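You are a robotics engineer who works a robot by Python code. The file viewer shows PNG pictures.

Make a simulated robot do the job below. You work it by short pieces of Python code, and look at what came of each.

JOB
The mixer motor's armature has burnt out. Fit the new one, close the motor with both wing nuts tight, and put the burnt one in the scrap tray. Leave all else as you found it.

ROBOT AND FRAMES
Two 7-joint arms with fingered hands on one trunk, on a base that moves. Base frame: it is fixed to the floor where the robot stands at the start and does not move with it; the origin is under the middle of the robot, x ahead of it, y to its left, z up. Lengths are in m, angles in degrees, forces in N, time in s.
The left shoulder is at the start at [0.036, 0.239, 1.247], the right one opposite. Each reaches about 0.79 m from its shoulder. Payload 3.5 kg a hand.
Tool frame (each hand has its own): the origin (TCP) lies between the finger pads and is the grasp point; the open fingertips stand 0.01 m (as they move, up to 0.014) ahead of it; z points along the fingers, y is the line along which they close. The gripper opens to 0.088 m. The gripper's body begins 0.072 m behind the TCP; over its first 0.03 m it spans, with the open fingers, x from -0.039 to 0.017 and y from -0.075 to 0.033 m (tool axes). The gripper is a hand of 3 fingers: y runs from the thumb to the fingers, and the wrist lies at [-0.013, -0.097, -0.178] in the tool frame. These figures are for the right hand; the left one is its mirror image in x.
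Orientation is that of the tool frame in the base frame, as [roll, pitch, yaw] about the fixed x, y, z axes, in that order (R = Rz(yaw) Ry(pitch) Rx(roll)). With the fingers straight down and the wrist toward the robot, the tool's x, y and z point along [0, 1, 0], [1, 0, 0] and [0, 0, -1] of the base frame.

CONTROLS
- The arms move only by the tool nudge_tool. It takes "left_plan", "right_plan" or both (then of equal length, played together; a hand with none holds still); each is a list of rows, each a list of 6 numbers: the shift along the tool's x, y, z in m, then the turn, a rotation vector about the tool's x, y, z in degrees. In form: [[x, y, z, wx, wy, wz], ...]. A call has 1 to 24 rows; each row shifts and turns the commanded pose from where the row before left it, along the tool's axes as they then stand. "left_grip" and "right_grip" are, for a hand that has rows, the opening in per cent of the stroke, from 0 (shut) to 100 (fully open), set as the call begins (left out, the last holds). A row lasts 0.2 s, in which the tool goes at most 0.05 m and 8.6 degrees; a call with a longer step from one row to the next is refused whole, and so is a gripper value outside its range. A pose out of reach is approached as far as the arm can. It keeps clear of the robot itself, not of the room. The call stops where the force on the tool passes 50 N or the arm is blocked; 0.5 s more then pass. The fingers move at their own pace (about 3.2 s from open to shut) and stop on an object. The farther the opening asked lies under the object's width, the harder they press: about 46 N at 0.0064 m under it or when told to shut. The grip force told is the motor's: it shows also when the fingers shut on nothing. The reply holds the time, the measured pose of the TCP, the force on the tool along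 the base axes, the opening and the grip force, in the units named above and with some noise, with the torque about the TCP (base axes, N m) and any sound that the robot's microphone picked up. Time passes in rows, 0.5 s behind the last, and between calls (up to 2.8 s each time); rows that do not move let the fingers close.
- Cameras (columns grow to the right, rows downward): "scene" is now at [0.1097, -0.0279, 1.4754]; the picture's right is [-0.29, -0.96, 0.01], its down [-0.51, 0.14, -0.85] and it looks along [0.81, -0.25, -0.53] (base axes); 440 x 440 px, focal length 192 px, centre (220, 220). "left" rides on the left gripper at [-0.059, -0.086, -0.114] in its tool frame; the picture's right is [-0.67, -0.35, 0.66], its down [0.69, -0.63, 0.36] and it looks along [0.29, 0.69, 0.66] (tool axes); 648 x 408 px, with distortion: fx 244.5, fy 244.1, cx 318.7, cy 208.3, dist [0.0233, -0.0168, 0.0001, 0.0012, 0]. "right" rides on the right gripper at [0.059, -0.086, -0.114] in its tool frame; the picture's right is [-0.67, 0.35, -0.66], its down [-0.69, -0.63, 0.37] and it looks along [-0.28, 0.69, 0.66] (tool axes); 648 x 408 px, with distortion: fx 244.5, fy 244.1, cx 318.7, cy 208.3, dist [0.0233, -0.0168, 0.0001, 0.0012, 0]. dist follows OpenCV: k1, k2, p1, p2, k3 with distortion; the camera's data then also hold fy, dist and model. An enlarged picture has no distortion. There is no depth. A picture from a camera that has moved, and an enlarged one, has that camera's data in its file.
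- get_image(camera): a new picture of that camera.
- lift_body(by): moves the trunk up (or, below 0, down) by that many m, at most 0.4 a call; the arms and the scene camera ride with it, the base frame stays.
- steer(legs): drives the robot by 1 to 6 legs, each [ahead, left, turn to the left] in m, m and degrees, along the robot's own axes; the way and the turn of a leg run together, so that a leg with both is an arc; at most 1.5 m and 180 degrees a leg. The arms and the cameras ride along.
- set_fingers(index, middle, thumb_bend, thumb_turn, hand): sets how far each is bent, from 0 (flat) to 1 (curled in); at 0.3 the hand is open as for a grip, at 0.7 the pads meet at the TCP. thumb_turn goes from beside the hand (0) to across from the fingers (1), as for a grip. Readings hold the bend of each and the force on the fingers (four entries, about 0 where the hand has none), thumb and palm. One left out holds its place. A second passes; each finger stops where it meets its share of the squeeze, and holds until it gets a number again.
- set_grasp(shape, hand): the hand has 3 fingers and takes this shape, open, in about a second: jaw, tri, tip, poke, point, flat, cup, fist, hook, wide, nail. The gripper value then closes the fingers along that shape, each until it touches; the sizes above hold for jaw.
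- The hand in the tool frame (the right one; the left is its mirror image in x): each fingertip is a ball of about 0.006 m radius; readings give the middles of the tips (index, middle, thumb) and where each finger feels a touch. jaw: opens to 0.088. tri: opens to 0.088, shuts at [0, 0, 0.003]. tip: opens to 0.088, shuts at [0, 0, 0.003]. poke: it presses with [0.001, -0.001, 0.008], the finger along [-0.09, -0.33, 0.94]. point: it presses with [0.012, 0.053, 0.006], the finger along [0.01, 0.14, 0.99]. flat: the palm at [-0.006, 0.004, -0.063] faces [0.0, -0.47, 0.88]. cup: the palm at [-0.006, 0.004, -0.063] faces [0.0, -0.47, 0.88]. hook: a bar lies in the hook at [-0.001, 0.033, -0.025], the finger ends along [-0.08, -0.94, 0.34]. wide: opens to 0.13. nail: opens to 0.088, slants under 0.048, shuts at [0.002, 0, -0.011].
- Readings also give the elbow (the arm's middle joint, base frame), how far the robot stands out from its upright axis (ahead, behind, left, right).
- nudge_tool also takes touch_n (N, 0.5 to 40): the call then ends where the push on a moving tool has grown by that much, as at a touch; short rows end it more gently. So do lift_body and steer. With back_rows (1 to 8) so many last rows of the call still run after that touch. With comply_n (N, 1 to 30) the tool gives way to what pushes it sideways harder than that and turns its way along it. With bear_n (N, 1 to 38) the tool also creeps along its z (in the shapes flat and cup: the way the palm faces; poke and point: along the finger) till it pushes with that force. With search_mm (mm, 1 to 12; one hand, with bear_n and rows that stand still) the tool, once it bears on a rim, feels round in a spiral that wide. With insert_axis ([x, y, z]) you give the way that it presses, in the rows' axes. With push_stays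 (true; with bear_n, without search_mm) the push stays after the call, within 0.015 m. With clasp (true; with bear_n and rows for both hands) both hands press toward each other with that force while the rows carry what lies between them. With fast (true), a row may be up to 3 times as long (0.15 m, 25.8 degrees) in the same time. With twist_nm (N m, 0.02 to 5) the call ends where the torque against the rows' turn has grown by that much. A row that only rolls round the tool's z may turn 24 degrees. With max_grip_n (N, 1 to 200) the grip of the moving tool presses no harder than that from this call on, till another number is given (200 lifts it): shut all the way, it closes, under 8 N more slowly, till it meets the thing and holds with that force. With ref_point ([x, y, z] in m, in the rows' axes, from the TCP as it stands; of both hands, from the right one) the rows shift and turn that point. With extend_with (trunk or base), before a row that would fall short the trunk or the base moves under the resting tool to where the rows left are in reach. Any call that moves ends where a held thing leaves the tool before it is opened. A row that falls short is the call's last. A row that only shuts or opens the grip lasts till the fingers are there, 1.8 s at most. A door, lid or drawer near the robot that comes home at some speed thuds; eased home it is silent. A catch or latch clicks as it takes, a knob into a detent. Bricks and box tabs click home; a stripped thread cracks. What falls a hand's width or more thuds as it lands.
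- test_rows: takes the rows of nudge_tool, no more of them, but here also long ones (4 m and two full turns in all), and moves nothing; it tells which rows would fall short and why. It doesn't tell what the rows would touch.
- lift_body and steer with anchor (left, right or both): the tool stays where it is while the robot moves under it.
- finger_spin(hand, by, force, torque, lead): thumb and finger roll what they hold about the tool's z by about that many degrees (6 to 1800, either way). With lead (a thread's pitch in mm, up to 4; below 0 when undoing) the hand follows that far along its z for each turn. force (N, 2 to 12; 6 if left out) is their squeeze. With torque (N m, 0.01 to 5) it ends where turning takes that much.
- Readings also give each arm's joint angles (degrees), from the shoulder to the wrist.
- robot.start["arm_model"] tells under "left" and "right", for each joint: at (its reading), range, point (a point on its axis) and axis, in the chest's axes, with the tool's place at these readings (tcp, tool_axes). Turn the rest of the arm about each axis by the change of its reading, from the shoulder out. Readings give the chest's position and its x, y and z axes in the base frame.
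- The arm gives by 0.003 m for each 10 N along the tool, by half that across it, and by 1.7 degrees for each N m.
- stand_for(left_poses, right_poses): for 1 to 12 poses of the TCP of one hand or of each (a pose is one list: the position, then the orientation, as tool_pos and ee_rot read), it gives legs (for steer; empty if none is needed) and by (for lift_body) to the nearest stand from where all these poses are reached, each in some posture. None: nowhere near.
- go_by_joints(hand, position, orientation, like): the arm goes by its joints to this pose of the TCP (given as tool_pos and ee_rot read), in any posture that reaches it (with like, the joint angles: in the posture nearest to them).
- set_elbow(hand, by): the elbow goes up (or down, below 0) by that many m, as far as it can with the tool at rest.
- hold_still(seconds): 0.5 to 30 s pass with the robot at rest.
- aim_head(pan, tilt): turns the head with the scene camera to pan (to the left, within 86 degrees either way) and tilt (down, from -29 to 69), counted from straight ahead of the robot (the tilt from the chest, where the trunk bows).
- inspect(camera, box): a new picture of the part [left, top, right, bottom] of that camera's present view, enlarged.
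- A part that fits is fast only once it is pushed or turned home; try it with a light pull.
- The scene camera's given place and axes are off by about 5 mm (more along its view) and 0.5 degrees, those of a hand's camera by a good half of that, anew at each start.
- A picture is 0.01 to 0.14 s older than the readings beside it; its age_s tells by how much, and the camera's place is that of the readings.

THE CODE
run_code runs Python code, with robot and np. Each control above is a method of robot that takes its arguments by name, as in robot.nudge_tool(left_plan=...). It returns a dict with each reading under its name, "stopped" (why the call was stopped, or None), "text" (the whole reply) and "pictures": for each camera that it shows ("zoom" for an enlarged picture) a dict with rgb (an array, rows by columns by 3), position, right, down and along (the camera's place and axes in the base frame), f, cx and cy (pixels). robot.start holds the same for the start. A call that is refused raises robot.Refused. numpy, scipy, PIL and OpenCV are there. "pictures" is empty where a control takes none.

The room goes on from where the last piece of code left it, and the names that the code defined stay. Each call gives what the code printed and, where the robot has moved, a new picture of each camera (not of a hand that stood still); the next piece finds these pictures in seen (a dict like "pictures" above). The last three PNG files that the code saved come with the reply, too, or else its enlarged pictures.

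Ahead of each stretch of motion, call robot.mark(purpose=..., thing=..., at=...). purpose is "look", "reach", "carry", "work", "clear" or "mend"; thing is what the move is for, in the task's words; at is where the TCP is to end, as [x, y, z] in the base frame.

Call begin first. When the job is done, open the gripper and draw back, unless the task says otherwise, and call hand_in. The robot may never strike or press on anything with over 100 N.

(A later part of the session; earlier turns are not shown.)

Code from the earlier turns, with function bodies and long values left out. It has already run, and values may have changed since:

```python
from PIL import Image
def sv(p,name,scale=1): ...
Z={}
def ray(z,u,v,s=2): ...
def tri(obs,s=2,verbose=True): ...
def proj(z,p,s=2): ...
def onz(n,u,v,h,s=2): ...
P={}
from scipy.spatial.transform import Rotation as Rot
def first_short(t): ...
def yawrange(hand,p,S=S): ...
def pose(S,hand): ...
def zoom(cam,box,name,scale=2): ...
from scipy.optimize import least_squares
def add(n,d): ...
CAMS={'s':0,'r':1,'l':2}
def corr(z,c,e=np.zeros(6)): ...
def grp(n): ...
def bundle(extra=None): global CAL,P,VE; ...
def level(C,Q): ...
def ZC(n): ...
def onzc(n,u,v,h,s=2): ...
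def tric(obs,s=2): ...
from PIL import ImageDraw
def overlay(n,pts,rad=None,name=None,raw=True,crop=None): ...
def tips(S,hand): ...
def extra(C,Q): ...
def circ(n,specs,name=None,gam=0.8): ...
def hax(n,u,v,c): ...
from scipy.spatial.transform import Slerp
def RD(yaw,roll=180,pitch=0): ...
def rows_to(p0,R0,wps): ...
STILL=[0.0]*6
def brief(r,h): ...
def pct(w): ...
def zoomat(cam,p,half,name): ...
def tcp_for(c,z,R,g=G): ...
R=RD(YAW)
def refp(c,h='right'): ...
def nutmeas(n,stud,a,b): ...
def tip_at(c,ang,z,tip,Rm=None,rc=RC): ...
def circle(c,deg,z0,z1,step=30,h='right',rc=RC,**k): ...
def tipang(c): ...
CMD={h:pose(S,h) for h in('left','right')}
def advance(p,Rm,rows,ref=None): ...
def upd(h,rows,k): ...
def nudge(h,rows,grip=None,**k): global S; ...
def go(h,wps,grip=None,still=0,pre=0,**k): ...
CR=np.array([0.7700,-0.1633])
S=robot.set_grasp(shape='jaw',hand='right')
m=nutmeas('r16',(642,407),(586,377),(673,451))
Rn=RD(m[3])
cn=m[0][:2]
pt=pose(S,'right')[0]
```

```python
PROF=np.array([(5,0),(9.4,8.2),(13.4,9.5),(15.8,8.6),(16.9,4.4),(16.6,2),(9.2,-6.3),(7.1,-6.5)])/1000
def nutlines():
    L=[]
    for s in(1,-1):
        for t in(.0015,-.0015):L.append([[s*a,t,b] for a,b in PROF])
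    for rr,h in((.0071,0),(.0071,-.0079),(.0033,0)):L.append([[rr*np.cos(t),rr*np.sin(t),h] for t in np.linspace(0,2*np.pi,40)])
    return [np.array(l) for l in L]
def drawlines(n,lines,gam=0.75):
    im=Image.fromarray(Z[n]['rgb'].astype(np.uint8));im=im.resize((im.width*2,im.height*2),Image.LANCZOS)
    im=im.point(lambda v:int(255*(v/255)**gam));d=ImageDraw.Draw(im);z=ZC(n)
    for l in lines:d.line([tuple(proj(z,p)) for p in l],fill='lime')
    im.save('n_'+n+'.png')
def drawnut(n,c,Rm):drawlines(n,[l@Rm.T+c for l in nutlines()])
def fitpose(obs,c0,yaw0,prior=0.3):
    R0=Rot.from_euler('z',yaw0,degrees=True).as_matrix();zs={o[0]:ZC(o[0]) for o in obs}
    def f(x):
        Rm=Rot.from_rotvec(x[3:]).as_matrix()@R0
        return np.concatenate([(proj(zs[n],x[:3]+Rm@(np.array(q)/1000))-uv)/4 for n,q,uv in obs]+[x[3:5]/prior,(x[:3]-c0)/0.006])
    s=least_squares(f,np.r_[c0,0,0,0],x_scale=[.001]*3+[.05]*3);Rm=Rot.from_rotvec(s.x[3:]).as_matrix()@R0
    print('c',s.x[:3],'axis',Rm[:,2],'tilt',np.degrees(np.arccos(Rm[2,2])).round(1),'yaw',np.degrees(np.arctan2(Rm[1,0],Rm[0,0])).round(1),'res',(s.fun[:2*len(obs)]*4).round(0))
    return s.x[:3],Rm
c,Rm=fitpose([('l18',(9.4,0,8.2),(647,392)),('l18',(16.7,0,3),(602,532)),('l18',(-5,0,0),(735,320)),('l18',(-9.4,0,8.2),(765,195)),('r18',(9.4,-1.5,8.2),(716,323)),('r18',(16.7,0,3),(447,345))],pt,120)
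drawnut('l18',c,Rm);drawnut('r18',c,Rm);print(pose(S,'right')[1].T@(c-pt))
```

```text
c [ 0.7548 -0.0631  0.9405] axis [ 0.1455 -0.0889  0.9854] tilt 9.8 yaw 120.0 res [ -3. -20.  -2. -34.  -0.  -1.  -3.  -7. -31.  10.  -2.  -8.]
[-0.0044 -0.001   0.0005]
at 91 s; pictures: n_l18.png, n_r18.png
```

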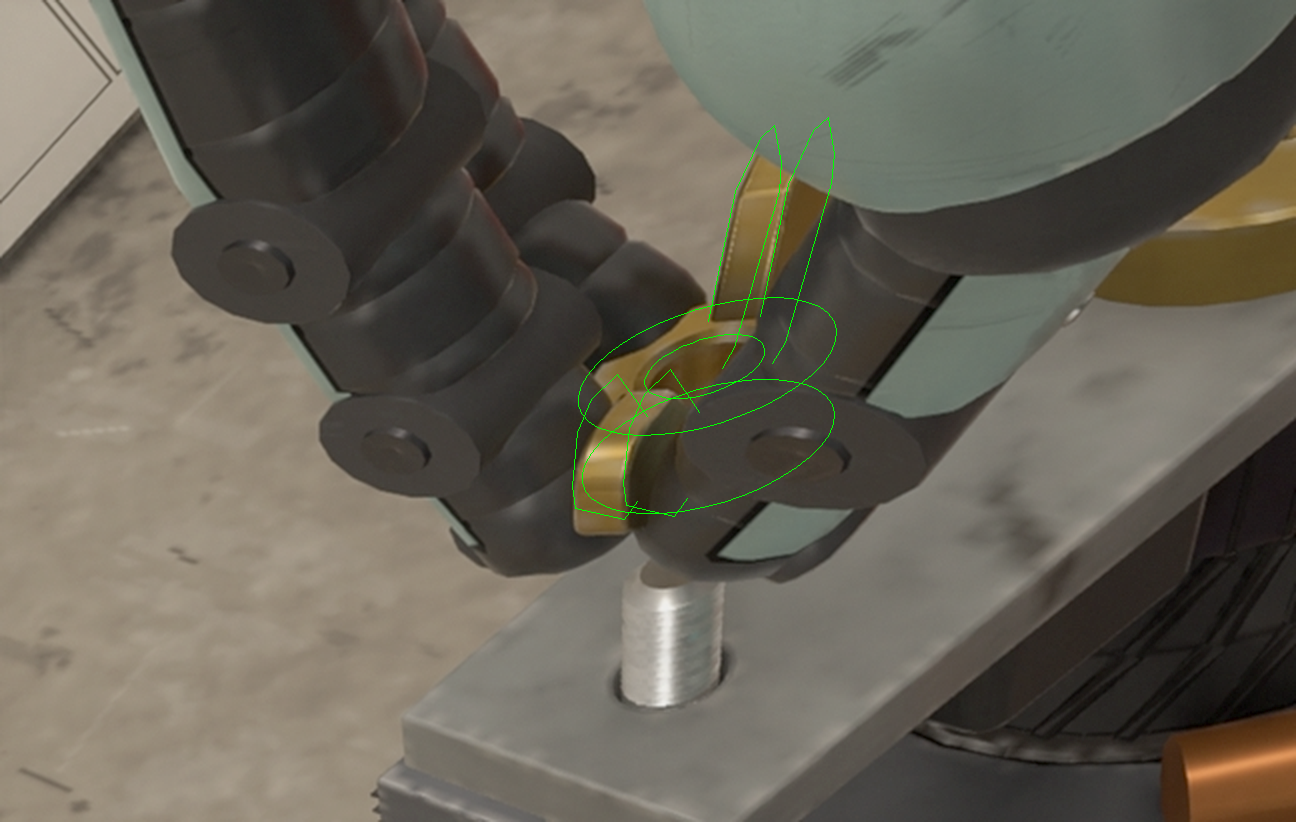

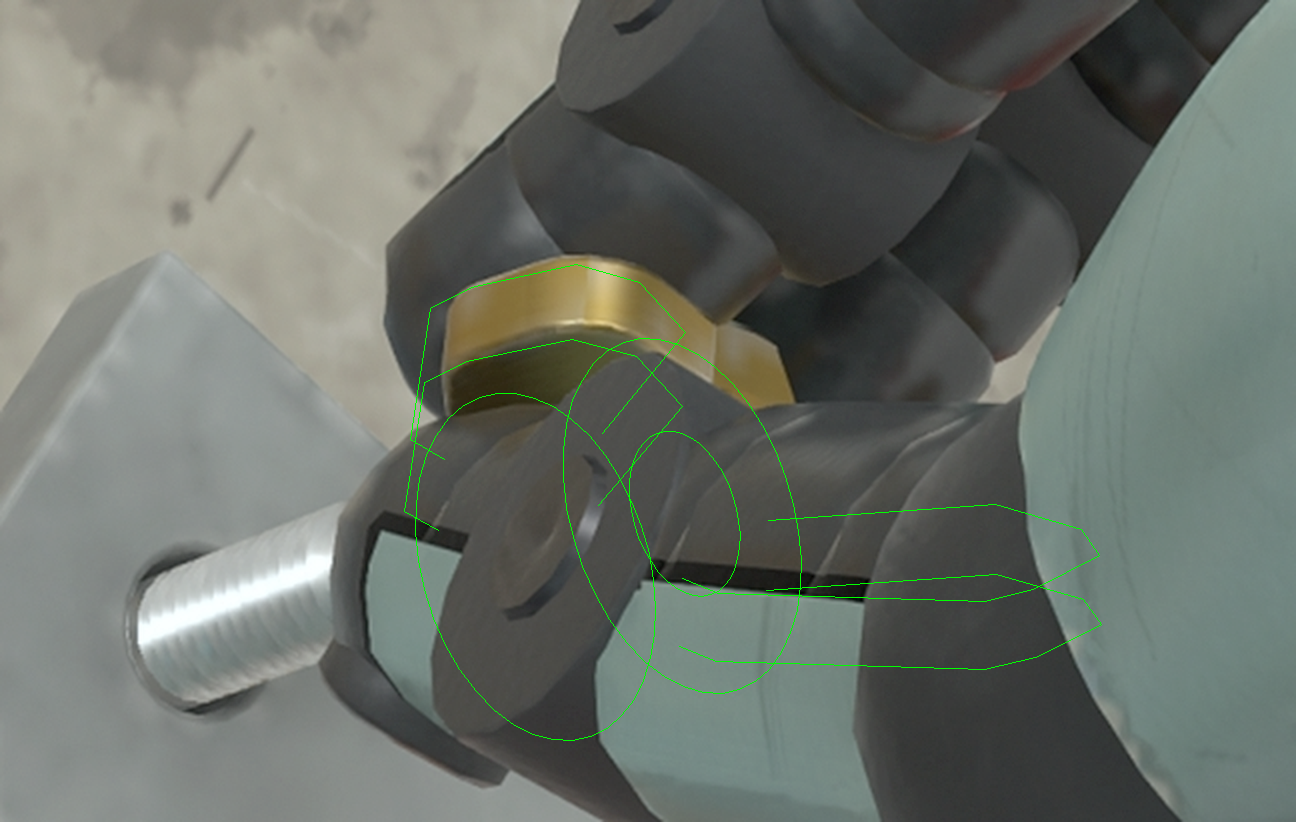

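```python
def smooth(p0,R0,pts,R1,n,ease=True):
    from scipy.interpolate import BSpline
    C=np.array([p0]+[np.array(q,float) for q in pts]);k=min(2,len(C)-1)
    t=np.r_[[0]*k,np.linspace(0,1,len(C)-k+1),[1]*k];sp=BSpline(t,C,k)
    u=np.linspace(0,1,400);X=sp(u);s=np.r_[0,np.cumsum(np.linalg.norm(np.diff(X,axis=0),axis=1))];s/=s[-1]
    f=np.arange(1,n+1)/n;g=0.5*f+0.5*(3*f**2-2*f**3) if ease else f
    sl=Slerp([0,1],Rot.from_matrix([R0,R1]))
    return [(sp(np.interp(a,s,u)),sl(b).as_matrix(),1) for a,b in zip(g,f)]
def flow(h,pts,R1,n,**k):return go(h,smooth(*CMD[h],pts,R1,n),**k)
flow('right',[[0.75,-0.06,0.965],[0.70,-0.26,0.95],[0.70,-0.26,0.785]],R,14)
if not S['stopped']:go('right',[([0.70,-0.26,0.777],R,2),([0.70,-0.26,0.766],R,8)],touch_n=2.5)
zoomat('right',pose(S,'right')[0],45,'r18')
```

```text
t 94.5 stopped None | pos [0.6996, -0.2586, 0.7836] [180.0, 0.0, 99.0] F [0.1, 0.2, -0.6] T [0.0, -0.02, 0.01] open 0.0029 gf 10.7 ff [2.3, 6.9, 0.0, 0.0, 9.8, 0.0] tips [[0.006, 0.0008, 0.0026], [-0.0107, 0.0088, 0.003], [-0.0006, -0.0108, 0.0021]] elbow [0.3686, -0.4453, 1.0145] q [-0.6, 43.5, -24.6, 107.4, 32.1, -61.0, 53.2]
   * right_touch: [[0.0041, -0.0032, 0.0029], [-0.0078, 0.0047, 0.0025], [-0.0002, -0.0059, 0.0025]]
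   * right joints allow a turn about the tool's z of: [90.0, -40.0]
   dev mm [-0.4  1.4 -1.2] deg [-0.   0.  -0.4]
t 96.8 stopped stopped in row 9 (right hand): the force on the tool changed by as much as was asked; the commanded pose now lies on the row's line, as far along as the tool got | pos [0.7009, -0.2601, 0.7693] [180.0, 0.0, 98.5] F [-0.1, 0.7, -1.0] T [0.02, -0.01, -0.01] open 0.0037 gf 12.4 ff [2.8, 10.4, 0.0, 0.0, 12.6, 0.0] tips [[0.0045, 0.0006, 0.0024], [-0.0091, 0.0089, 0.0029], [-0.0009, -0.0087, 0.0018]] elbow [0.3702, -0.4387, 1.0129] q [-0.6, 42.3, -25.0, 104.8, 30.4, -58.7, 52.6]
   * right_touch: [[0.0035, -0.0023, 0.0024], [-0.0075, 0.0064, 0.0034], [-0.0015, -0.0062, 0.0026]]
   * right joints allow a turn about the tool's z of: [90.0, -40.0]
   * stopped in row 9 (right hand): the force on the tool changed by as much as was asked; the commanded pose now lies on the row's line, as far along as the tool got
   dev mm [ 0.9 -0.2  3.6] deg [ 0.  -0.   0.1]
r18 (411, 648, 3) 1117.2
at 97 s; pictures: scene, right, r18.png
```

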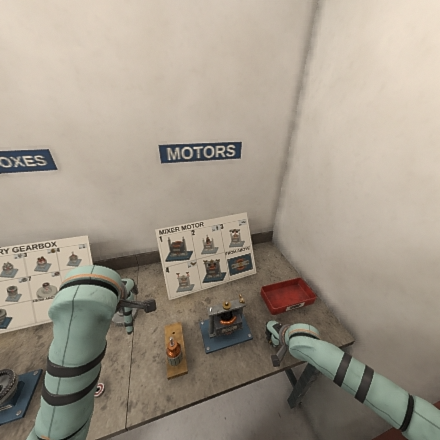

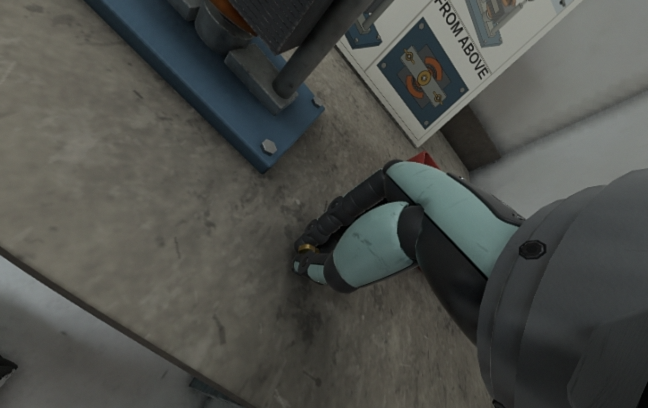

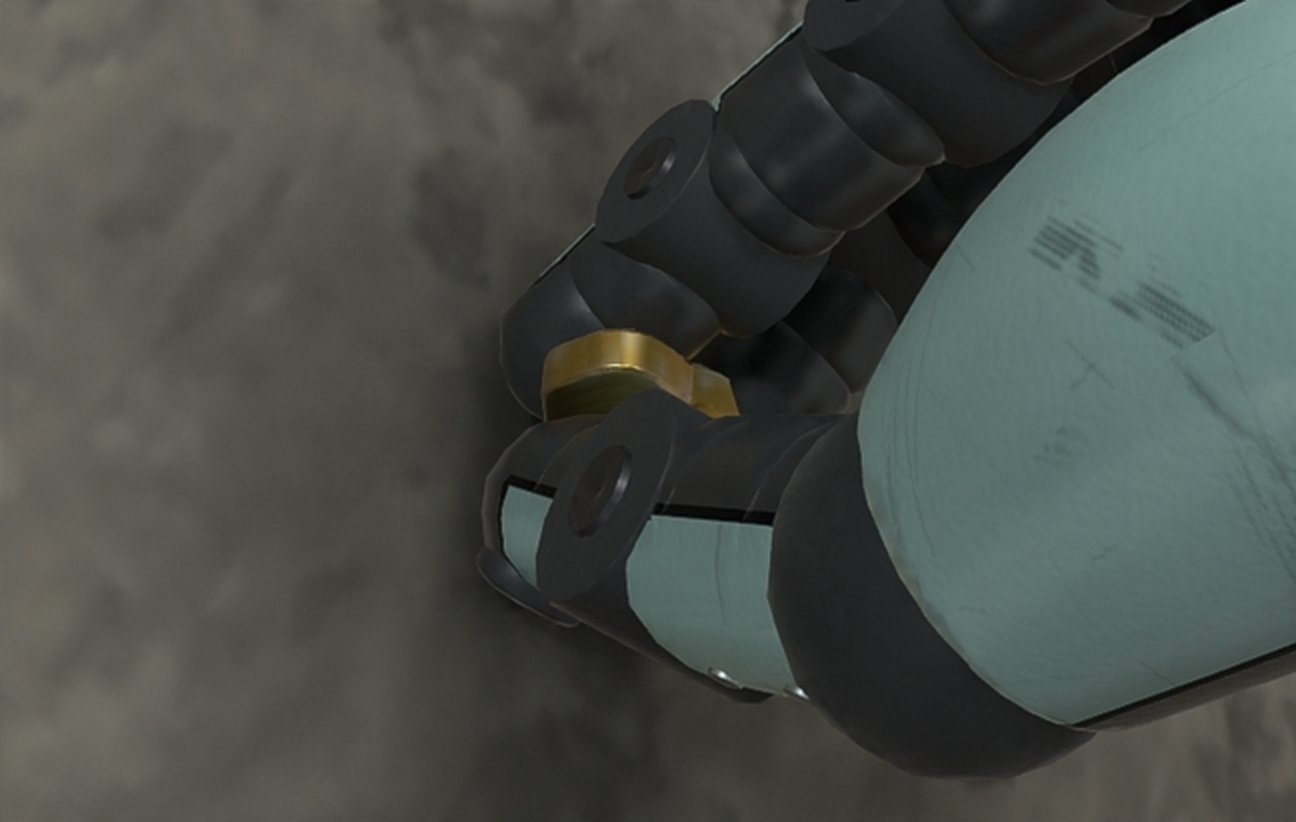

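```python
robot.mark(purpose='clear',thing='left wing nut',at=[0.70,-0.26,0.81])
nudge('right',[STILL]*4+[[0,0,-0.005,0,0,0],[0,0,-0.015,0,0,0],[0,0,-0.03,0,0,0]],grip=pct(0.022))
zoomat('right',[0.70,-0.264,0.768],45,'r19');zoomat('scene',[0.70,-0.264,0.768],16,'s19')
Rn=RD(195.3)
w=smooth(*CMD['right'],[[0.70,-0.26,0.97],[CR[0],CR[1],0.985],tcp_for(CR,0.95,Rn)],Rn,15)
print(robot.test_rows(right_plan=rows_to(*CMD['right'],w))['text'])
```

```text
t 99.7 stopped None | pos [0.7022, -0.2608, 0.82] [180.0, 0.0, 98.5] F [0.3, 0.4, -0.8] T [-0.01, 0.0, 0.02] open 0.0219 gf 0.1 ff [0.1, 0.1, 0.1, 0.1, 0.1, 0.0] tips [[0.0045, 0.0169, 0.0037], [-0.0089, 0.0165, 0.0039], [-0.0006, -0.0179, 0.0013]] elbow [0.371, -0.4562, 1.0282] q [-0.7, 45.8, -21.7, 113.7, 37.3, -68.1, 55.8]
   * right joints allow a turn about the tool's z of: [90.0, -280.0]
   dev mm [ 1.2 -0.7  0.6] deg [-0.  0. -0.]
r19 (411, 648, 3) 1118.4
s19 (440, 440, 3) 2638.5
every row is in reach
right fingertips at the last pose, as now bent (base frame): [[0.758, -0.149, 0.946], [0.772, -0.145, 0.946], [0.773, -0.181, 0.948]]
at 100 s; pictures: scene, right, r19.png, s19.png
```

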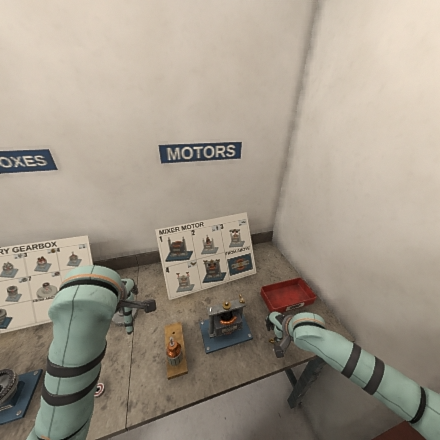

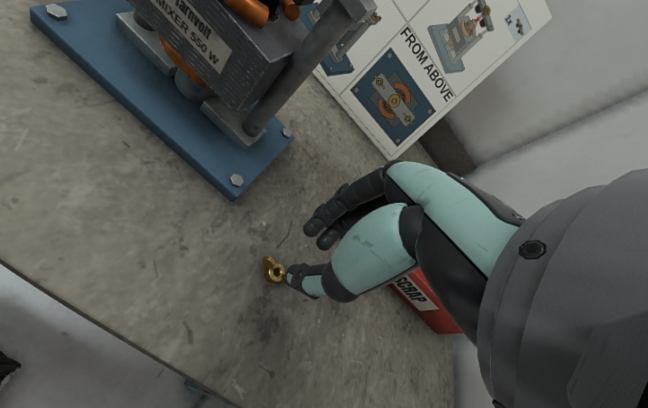

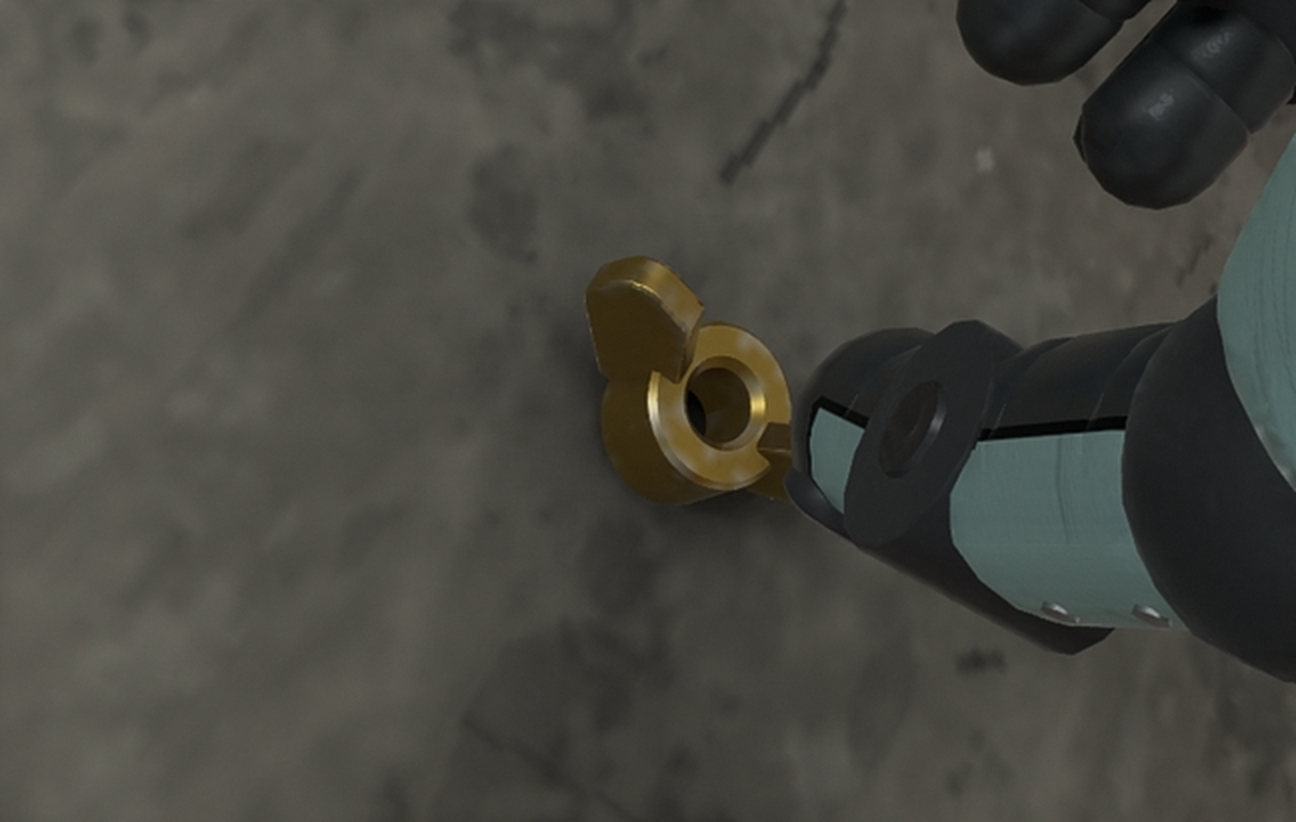

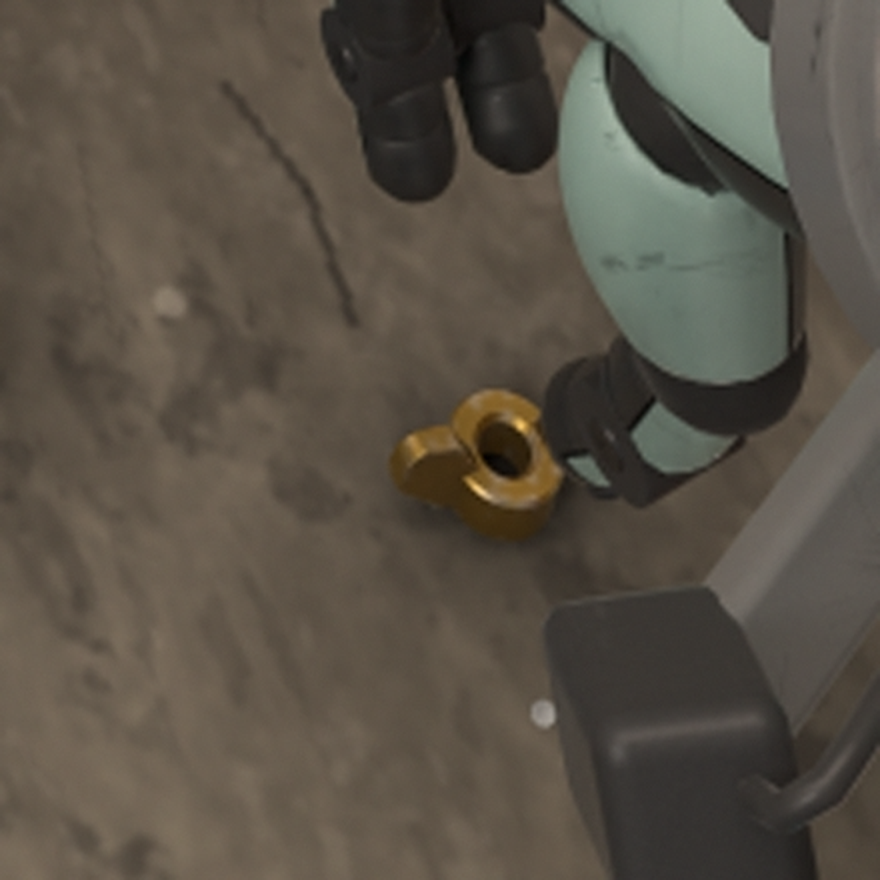

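```python
NA,res=tric([('r19',720,404),('s19',506,446)]);print(NA,res)
d=onzc('r19',684,371,NA[2])-onzc('r19',762,436,NA[2]);print(np.degrees(np.arctan2(d[1],d[0])))
robot.mark(purpose='reach',thing='right wing nut',at=list(tcp_for(CR,0.9228,Rn)))
go('right',w)
zoomat('right',P['studR'],45,'r20');zoomat('scene',P['studR'],16,'s20')
```

```text
[ 0.7068 -0.2695  0.7654] [np.float64(0.1), np.float64(0.1)]
98.82956005485315
t 100.8 stopped stopped in row 4 (right hand): the arm was blocked; the commanded pose is now the measured one | pos [0.7002, -0.2567, 0.8508] [179.6, -0.2, 114.6] F [0.4, -0.6, -0.1] T [0.01, 0.0, 0.01] open 0.0215 gf 0.0 ff [0.1, 0.0, 0.0, 0.1, 0.0, 0.1] tips [[0.0045, 0.0169, 0.0037], [-0.0089, 0.0165, 0.0039], [-0.0006, -0.0179, 0.0013]] elbow [0.3948, -0.4866, 1.0685] q [2.4, 56.7, -24.0, 115.9, 51.2, -59.3, 40.0]
   * right joints allow a turn about the tool's z of: [110.0, -260.0]
   * the right forearm leant on something, up to 29 N
   * stops so far: 1
   * stopped in row 4 (right hand): the arm was blocked; the commanded pose is now the measured one
   dev mm [-68.2 -91.8 -99.2] deg [-0.5 -0.1 80.7]
r20 (411, 648, 3) 1123.9
s20 (440, 440, 3) 2638.5
at 101 s; pictures: scene, right, r20.png, s20.png
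```

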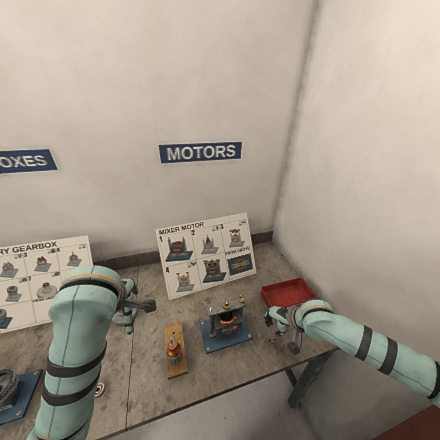

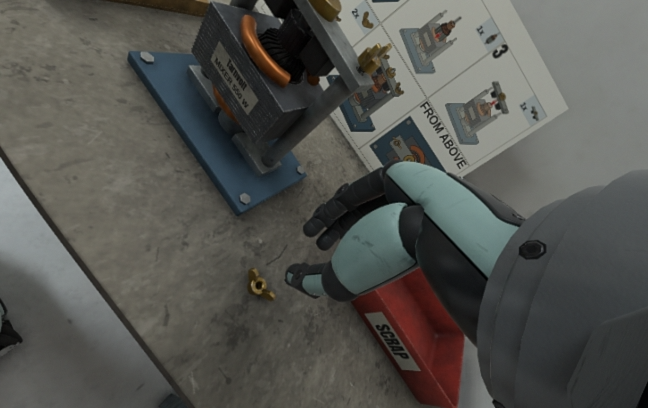

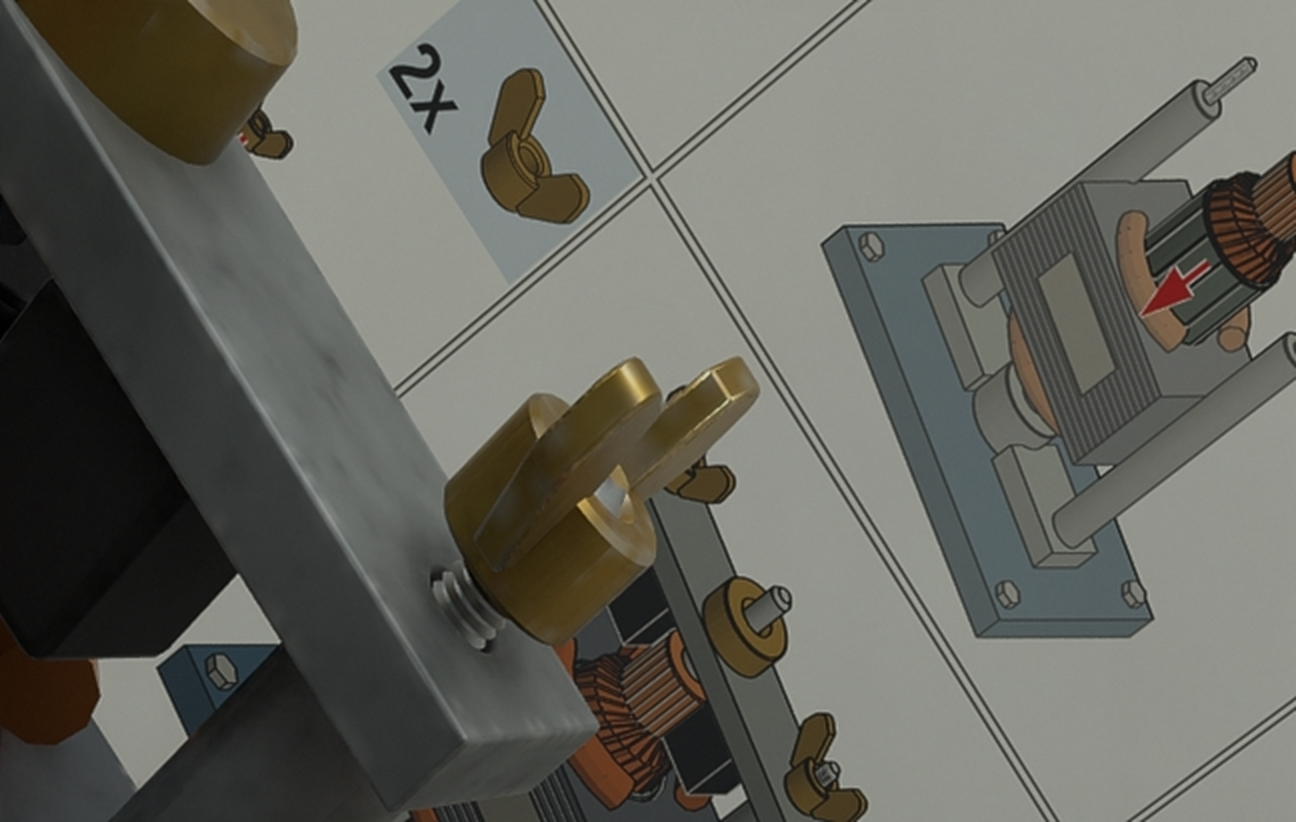

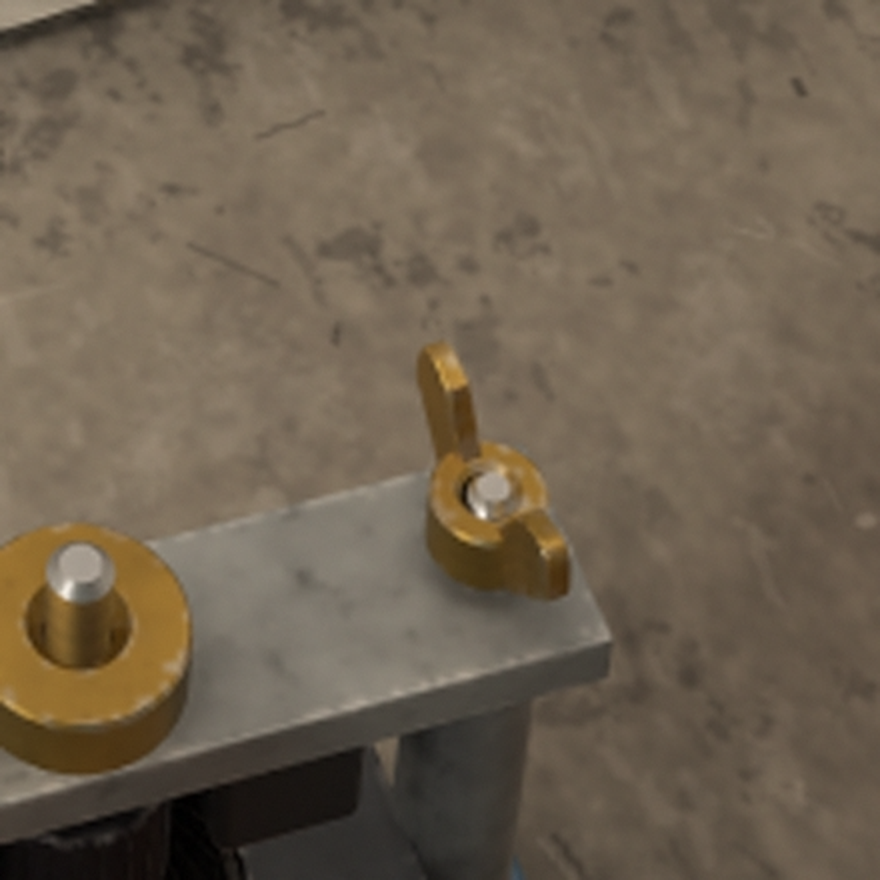

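```python
zoom('scene',[320,320,440,440],'s21')
sv(Z['S0'],'S0.png',2)
print(S['chest position'],S['robot x, y, heading'],S['stands out'])
```

```text
s21 (440, 440, 3) 703.6
[0.2602, -0.0169, 1.2457] [0.2748, -0.0179, 7.8] [0.495, 0.258, 0.302, 0.564]
at 101 s; pictures: s21.png, S0.png
```

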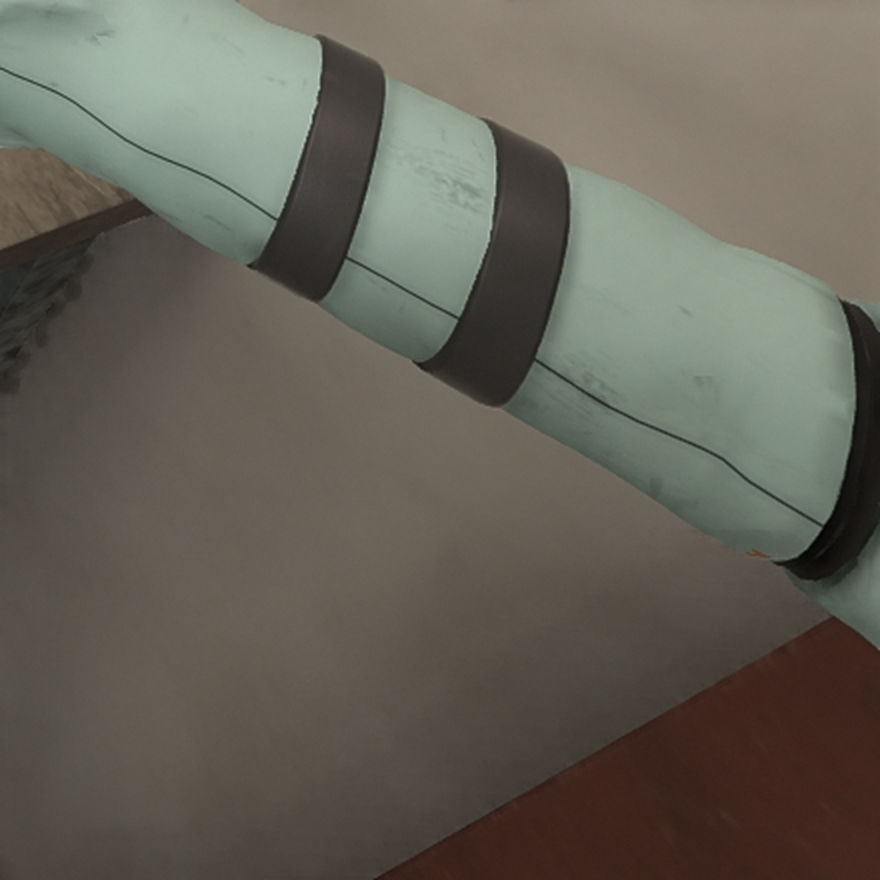

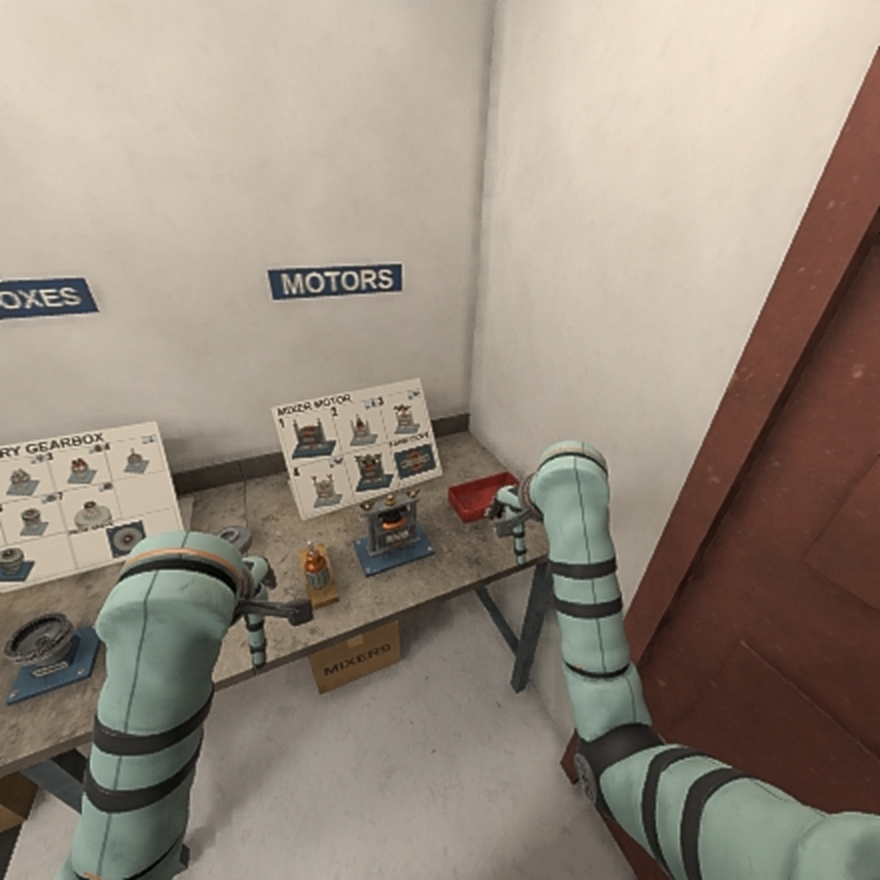

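```python
def inter(a,b):
    (o1,d1),(o2,d2)=ray(ZC(a[0]),*a[1:]),ray(ZC(b[0]),*b[1:])
    t=np.linalg.solve(np.array([d1[:2],-d2[:2]]).T,(o2-o1)[:2]);return o1[:2]+t[0]*d1[:2]
def rel(p):
    x,y,h=S['robot x, y, heading'];h=np.radians(h);d=np.array(p[:2])-[x,y];return np.array([d[0]*np.cos(h)+d[1]*np.sin(h),-d[0]*np.sin(h)+d[1]*np.cos(h)])
for a,b in [(('S0',878,48),('s21',830,617)),(('S0',628,610),('s21',377,878))]:
    q=inter(a,b);print(q,rel(q))
for uv in[(560,763),(572,782),(638,876),(530,695)]:
    q=onzc('S0',*uv,0);print('floor',q,rel(q))
for uv in[(370,0),(630,260)]:
    q=onzc('s3',*uv,0.76);print('table/wall',q,rel(q))
print(rel(S['right_elbow']))
zoom('scene',[252,262,322,332],'s22')
```

```text
Traceback (most recent call last):
  File "code41", line 7, in <module>
    q=inter(a,b);print(q,rel(q))
  File "code41", line 2, in inter
    (o1,d1),(o2,d2)=ray(ZC(a[0]),*a[1:]),ray(ZC(b[0]),*b[1:])
                        ~~^^^^^^
  File "code11", line 44, in ZC
    def ZC(n):return corr(Z[n],CAL[CAMS[n[0]]],VE.get(n,np.zeros(6)))
                                   ~~~~^^^^^^
KeyError: 'S'
at 101 s; pictures: none, as the robot has not moved
```

```python
CAMS['S']=0
for a,b in [(('S0',878,48),('s21',830,617)),(('S0',628,610),('s21',377,878))]:
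    q=inter(a,b);print(q,rel(q))
for uv in[(560,763),(572,782),(638,876),(530,695)]:
    q=onzc('S0',*uv,0);print('floor',q,rel(q))
for uv in[(370,0),(630,260)]:
    q=onzc('s3',*uv,0.76);print('table/wall',q,rel(q))
print(rel(S['right_elbow']))
zoom('scene',[252,262,322,332],'s22')
```

```text
[ 0.468 -0.548] [ 0.1194 -0.5515]
[ 0.4688 -0.5439] [ 0.1208 -0.5475]
floor [ 0.4718 -0.5438  0.    ] [ 0.1238 -0.5477]
floor [ 0.4211 -0.554   0.    ] [ 0.0722 -0.551 ]
floor [ 0.2073 -0.6127  0.    ] [-0.1476 -0.5802]
floor [ 0.673  -0.5449  0.    ] [ 0.323  -0.5762]
table/wall [ 1.1881 -0.4941  0.76  ] [ 0.8402 -0.5957]
table/wall [ 0.9304 -0.5294  0.76  ] [ 0.5801 -0.5957]
[ 0.0553 -0.4806]
s22 (440, 440, 3) 1206.2
at 101 s; pictures: s22.png
```

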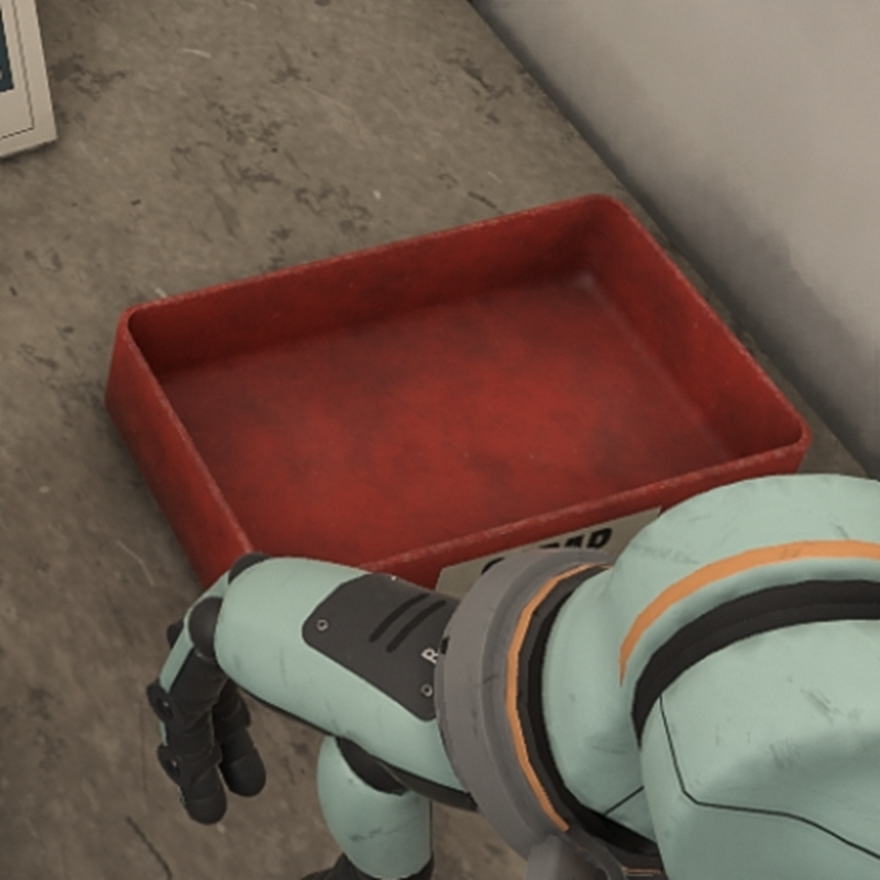

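```python
robot.mark(purpose='mend',thing='right elbow away from the door frame',at=S['right_tool_pos'])
S=robot.set_elbow(hand='right',by=-0.10);brief(S,'right');print(S['stands out'],rel(S['right_elbow']))
CMD['right']=pose(S,'right')
AM=robot.start['arm_model']
def fk(h,q):
    m=AM[h];Rc=np.array(S['chest axes']).T;pc=np.array(S['chest position'])
    Rm=np.eye(3);t=np.zeros(3);pts=[];axs=[]
    for i in range(7):
        a=np.array(m['axis'][i]);p=np.array(m['point'][i]);pts.append(pc+Rc@(Rm@p+t));axs.append(Rc@Rm@a)
        Ri=Rot.from_rotvec(a/np.linalg.norm(a)*np.radians(q[i]-m['at'][i])).as_matrix()
        t=t+Rm@(p-Ri@p);Rm=Rm@Ri
    return pc+Rc@(Rm@np.array(m['tcp'])+t),Rc@Rm@np.array(m['tool_axes']).T,np.array(pts),np.array(axs)
def iksim(h,q,wps,show=True):
    q=np.array(q,float);out=[]
    for p1,R1,_ in wps:
        for it in range(200):
            p,Rm,pts,axs=fk(h,q);e=np.r_[np.array(p1)-p,Rot.from_matrix(R1@Rm.T).as_rotvec()]
            if np.linalg.norm(e)<3e-4:break
            e*=min(1,0.01/max(np.linalg.norm(e[:3]),0.3*np.linalg.norm(e[3:])))
            J=np.vstack([np.cross(axs,p-pts).T,axs.T]);q+=np.degrees(J.T@np.linalg.solve(J@J.T+1e-5*np.eye(6),e))
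        out.append((q.copy(),pts[3]))
    if show:print('elbow rel y min',min(rel(e)[1] for _,e in out).round(3),'last',out[-1][1],'q',out[-1][0].round(0))
    return out
print(fk('right',S['right_joint angles'])[0],fk('right',S['right_joint angles'])[2][3])
# check against earlier moves
iksim('right',[16.0,14.1,-7.6,113.5,40.7,-105.4,49.1],[([0.769,-0.163,0.919],RD(y),1) for y in np.linspace(99,249,16)]);print('real [0.6081,-0.3249,1.1185]')
iksim('right',[32.8,25.5,-35.5,112.0,49.3,-112.1,84.6],smooth(np.array([0.755,-0.0585,0.941]),R,[[0.75,-0.06,0.965],[0.70,-0.26,0.95],[0.70,-0.26,0.785]],R,14));print('real [0.3686,-0.4453,1.0145]')
w=smooth(*CMD['right'],[[0.70,-0.25,0.97],[CR[0],CR[1],0.985],tcp_for(CR,0.95,Rn)],Rn,13)
iksim('right',S['right_joint angles'],w);
```

```text
t 102.0 stopped None | pos [0.6995, -0.2579, 0.85] [-180.0, -0.3, 114.7] F [0.1, -0.3, -0.1] T [0.03, -0.02, 0.03] open 0.0215 gf 0.1 ff [0.0, 0.0, 0.0, 0.1, 0.1, 0.0] tips [[0.0045, 0.0169, 0.0037], [-0.0089, 0.0165, 0.0039], [-0.0006, -0.0179, 0.0013]] elbow [0.3445, -0.3825, 0.9737] q [-3.9, 26.5, 0.6, 115.4, 56.1, -82.4, 16.6]
   * stops so far: 1
[0.495, 0.258, 0.303, 0.442] [ 0.0196 -0.3708]
[ 0.6986 -0.2592  0.8528] [ 0.3437 -0.3852  0.974 ]
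elbow rel y min -0.373 last [ 0.6034 -0.3066  1.1028] q [  53.   30.  -32.   57.  144. -154.  -57.]
real [0.6081,-0.3249,1.1185]
elbow rel y min -0.456 last [ 0.3708 -0.4435  1.0148] q [ -0.  43. -24. 107.  32. -62.  53.]
real [0.3686,-0.4453,1.0145]
elbow rel y min -0.449 last [ 0.5515 -0.3738  1.0683] q [  38.   37.  -18.   83.  120. -116.  -31.]
at 102 s; pictures: scene
```

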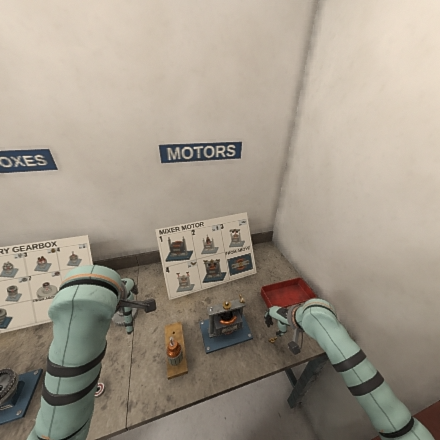

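```python
def smooth2(p0,R0,pts,R1,n,fp,fr):
    from scipy.interpolate import BSpline
    C=np.array([p0]+[np.array(q,float) for q in pts]);k=min(2,len(C)-1)
    t=np.r_[[0]*k,np.linspace(0,1,len(C)-k+1),[1]*k];sp=BSpline(t,C,k)
    u=np.linspace(0,1,400);X=sp(u);s=np.r_[0,np.cumsum(np.linalg.norm(np.diff(X,axis=0),axis=1))];s/=s[-1]
    f=np.arange(1,n+1)/n;sl=Slerp([0,1],Rot.from_matrix([R0,R1]))
    return [(sp(np.interp(a,s,u)),sl(b).as_matrix(),1) for a,b in zip(np.clip(fp(f),0,1),np.clip(fr(f),0,1))]
w=smooth2(*CMD['right'],[[0.73,-0.235,0.975],[CR[0],CR[1],0.98],tcp_for(CR,0.948,Rn)],Rn,14,lambda f:np.interp(f,[0,.1,.5,1],[0,.1,.85,1]),lambda f:(f-4/14)/(10/14))
o=iksim('right',S['right_joint angles'],w)
for (p,_,_),(q,e) in zip(w,o):print(p,rel(e))
```

```text
elbow rel y min -0.397 last [ 0.5474 -0.3562  1.0528] q [  37.   33.  -12.   83.  119. -124.  -28.]
[ 0.7031 -0.2551  0.8645] [ 0.0271 -0.3749]
[ 0.7089 -0.2503  0.8865] [ 0.0403 -0.379 ]
[ 0.7166 -0.2433  0.9131] [ 0.0594 -0.3837]
[ 0.7252 -0.2342  0.9388] [ 0.0816 -0.3871]
[ 0.7355 -0.2216  0.9622] [ 0.1085 -0.3972]
[ 0.7485 -0.2018  0.9772] [ 0.1371 -0.3974]
[ 0.7622 -0.1772  0.9743] [ 0.1601 -0.3858]
[ 0.7641 -0.1736  0.9722] [ 0.1679 -0.3861]
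[ 0.7657 -0.1705  0.9693] [ 0.1765 -0.3853]
[ 0.767  -0.168   0.9657] [ 0.1855 -0.3837]
[ 0.7679 -0.1663  0.9615] [ 0.1949 -0.3816]
[ 0.7683 -0.1652  0.9571] [ 0.2045 -0.3789]
[ 0.7685 -0.1648  0.9526] [ 0.2143 -0.3758]
[ 0.7683 -0.1648  0.948 ] [ 0.2241 -0.3723]
at 102 s; pictures: none, as the robot has not moved
```

```python
robot.mark(purpose='reach',thing='right wing nut',at=list(tcp_for(CR,0.9228,Rn)))
go('right',w,grip=pct(0.02))
zoomat('right',P['studR'],45,'r20');zoomat('scene',P['studR'],16,'s20')
```

```text
t 105.1 stopped None | pos [0.7688, -0.1631, 0.9491] [-179.8, 0.1, -164.4] F [0.3, 0.5, 0.4] T [-0.01, -0.02, 0.0] open 0.0198 gf 0.0 ff [0.0, 0.0, 0.0, 0.1, 0.1, 0.0] tips [[0.0049, 0.0162, 0.0041], [-0.0091, 0.0162, 0.0037], [-0.0006, -0.0174, 0.0015]] elbow [0.5489, -0.3545, 1.0543] q [36.5, 33.4, -12.0, 84.1, 119.4, -123.5, -27.0]
   * right joints allow a turn about the tool's z of: [160.0, -200.0]
   * stops so far: 1
   dev mm [0.4 1.6 1. ] deg [ 0.2 -0.1 -0.3]
r20 (411, 648, 3) 1117.2
s20 (440, 440, 3) 2638.5
at 105 s; pictures: scene, right, r20.png, s20.png
```

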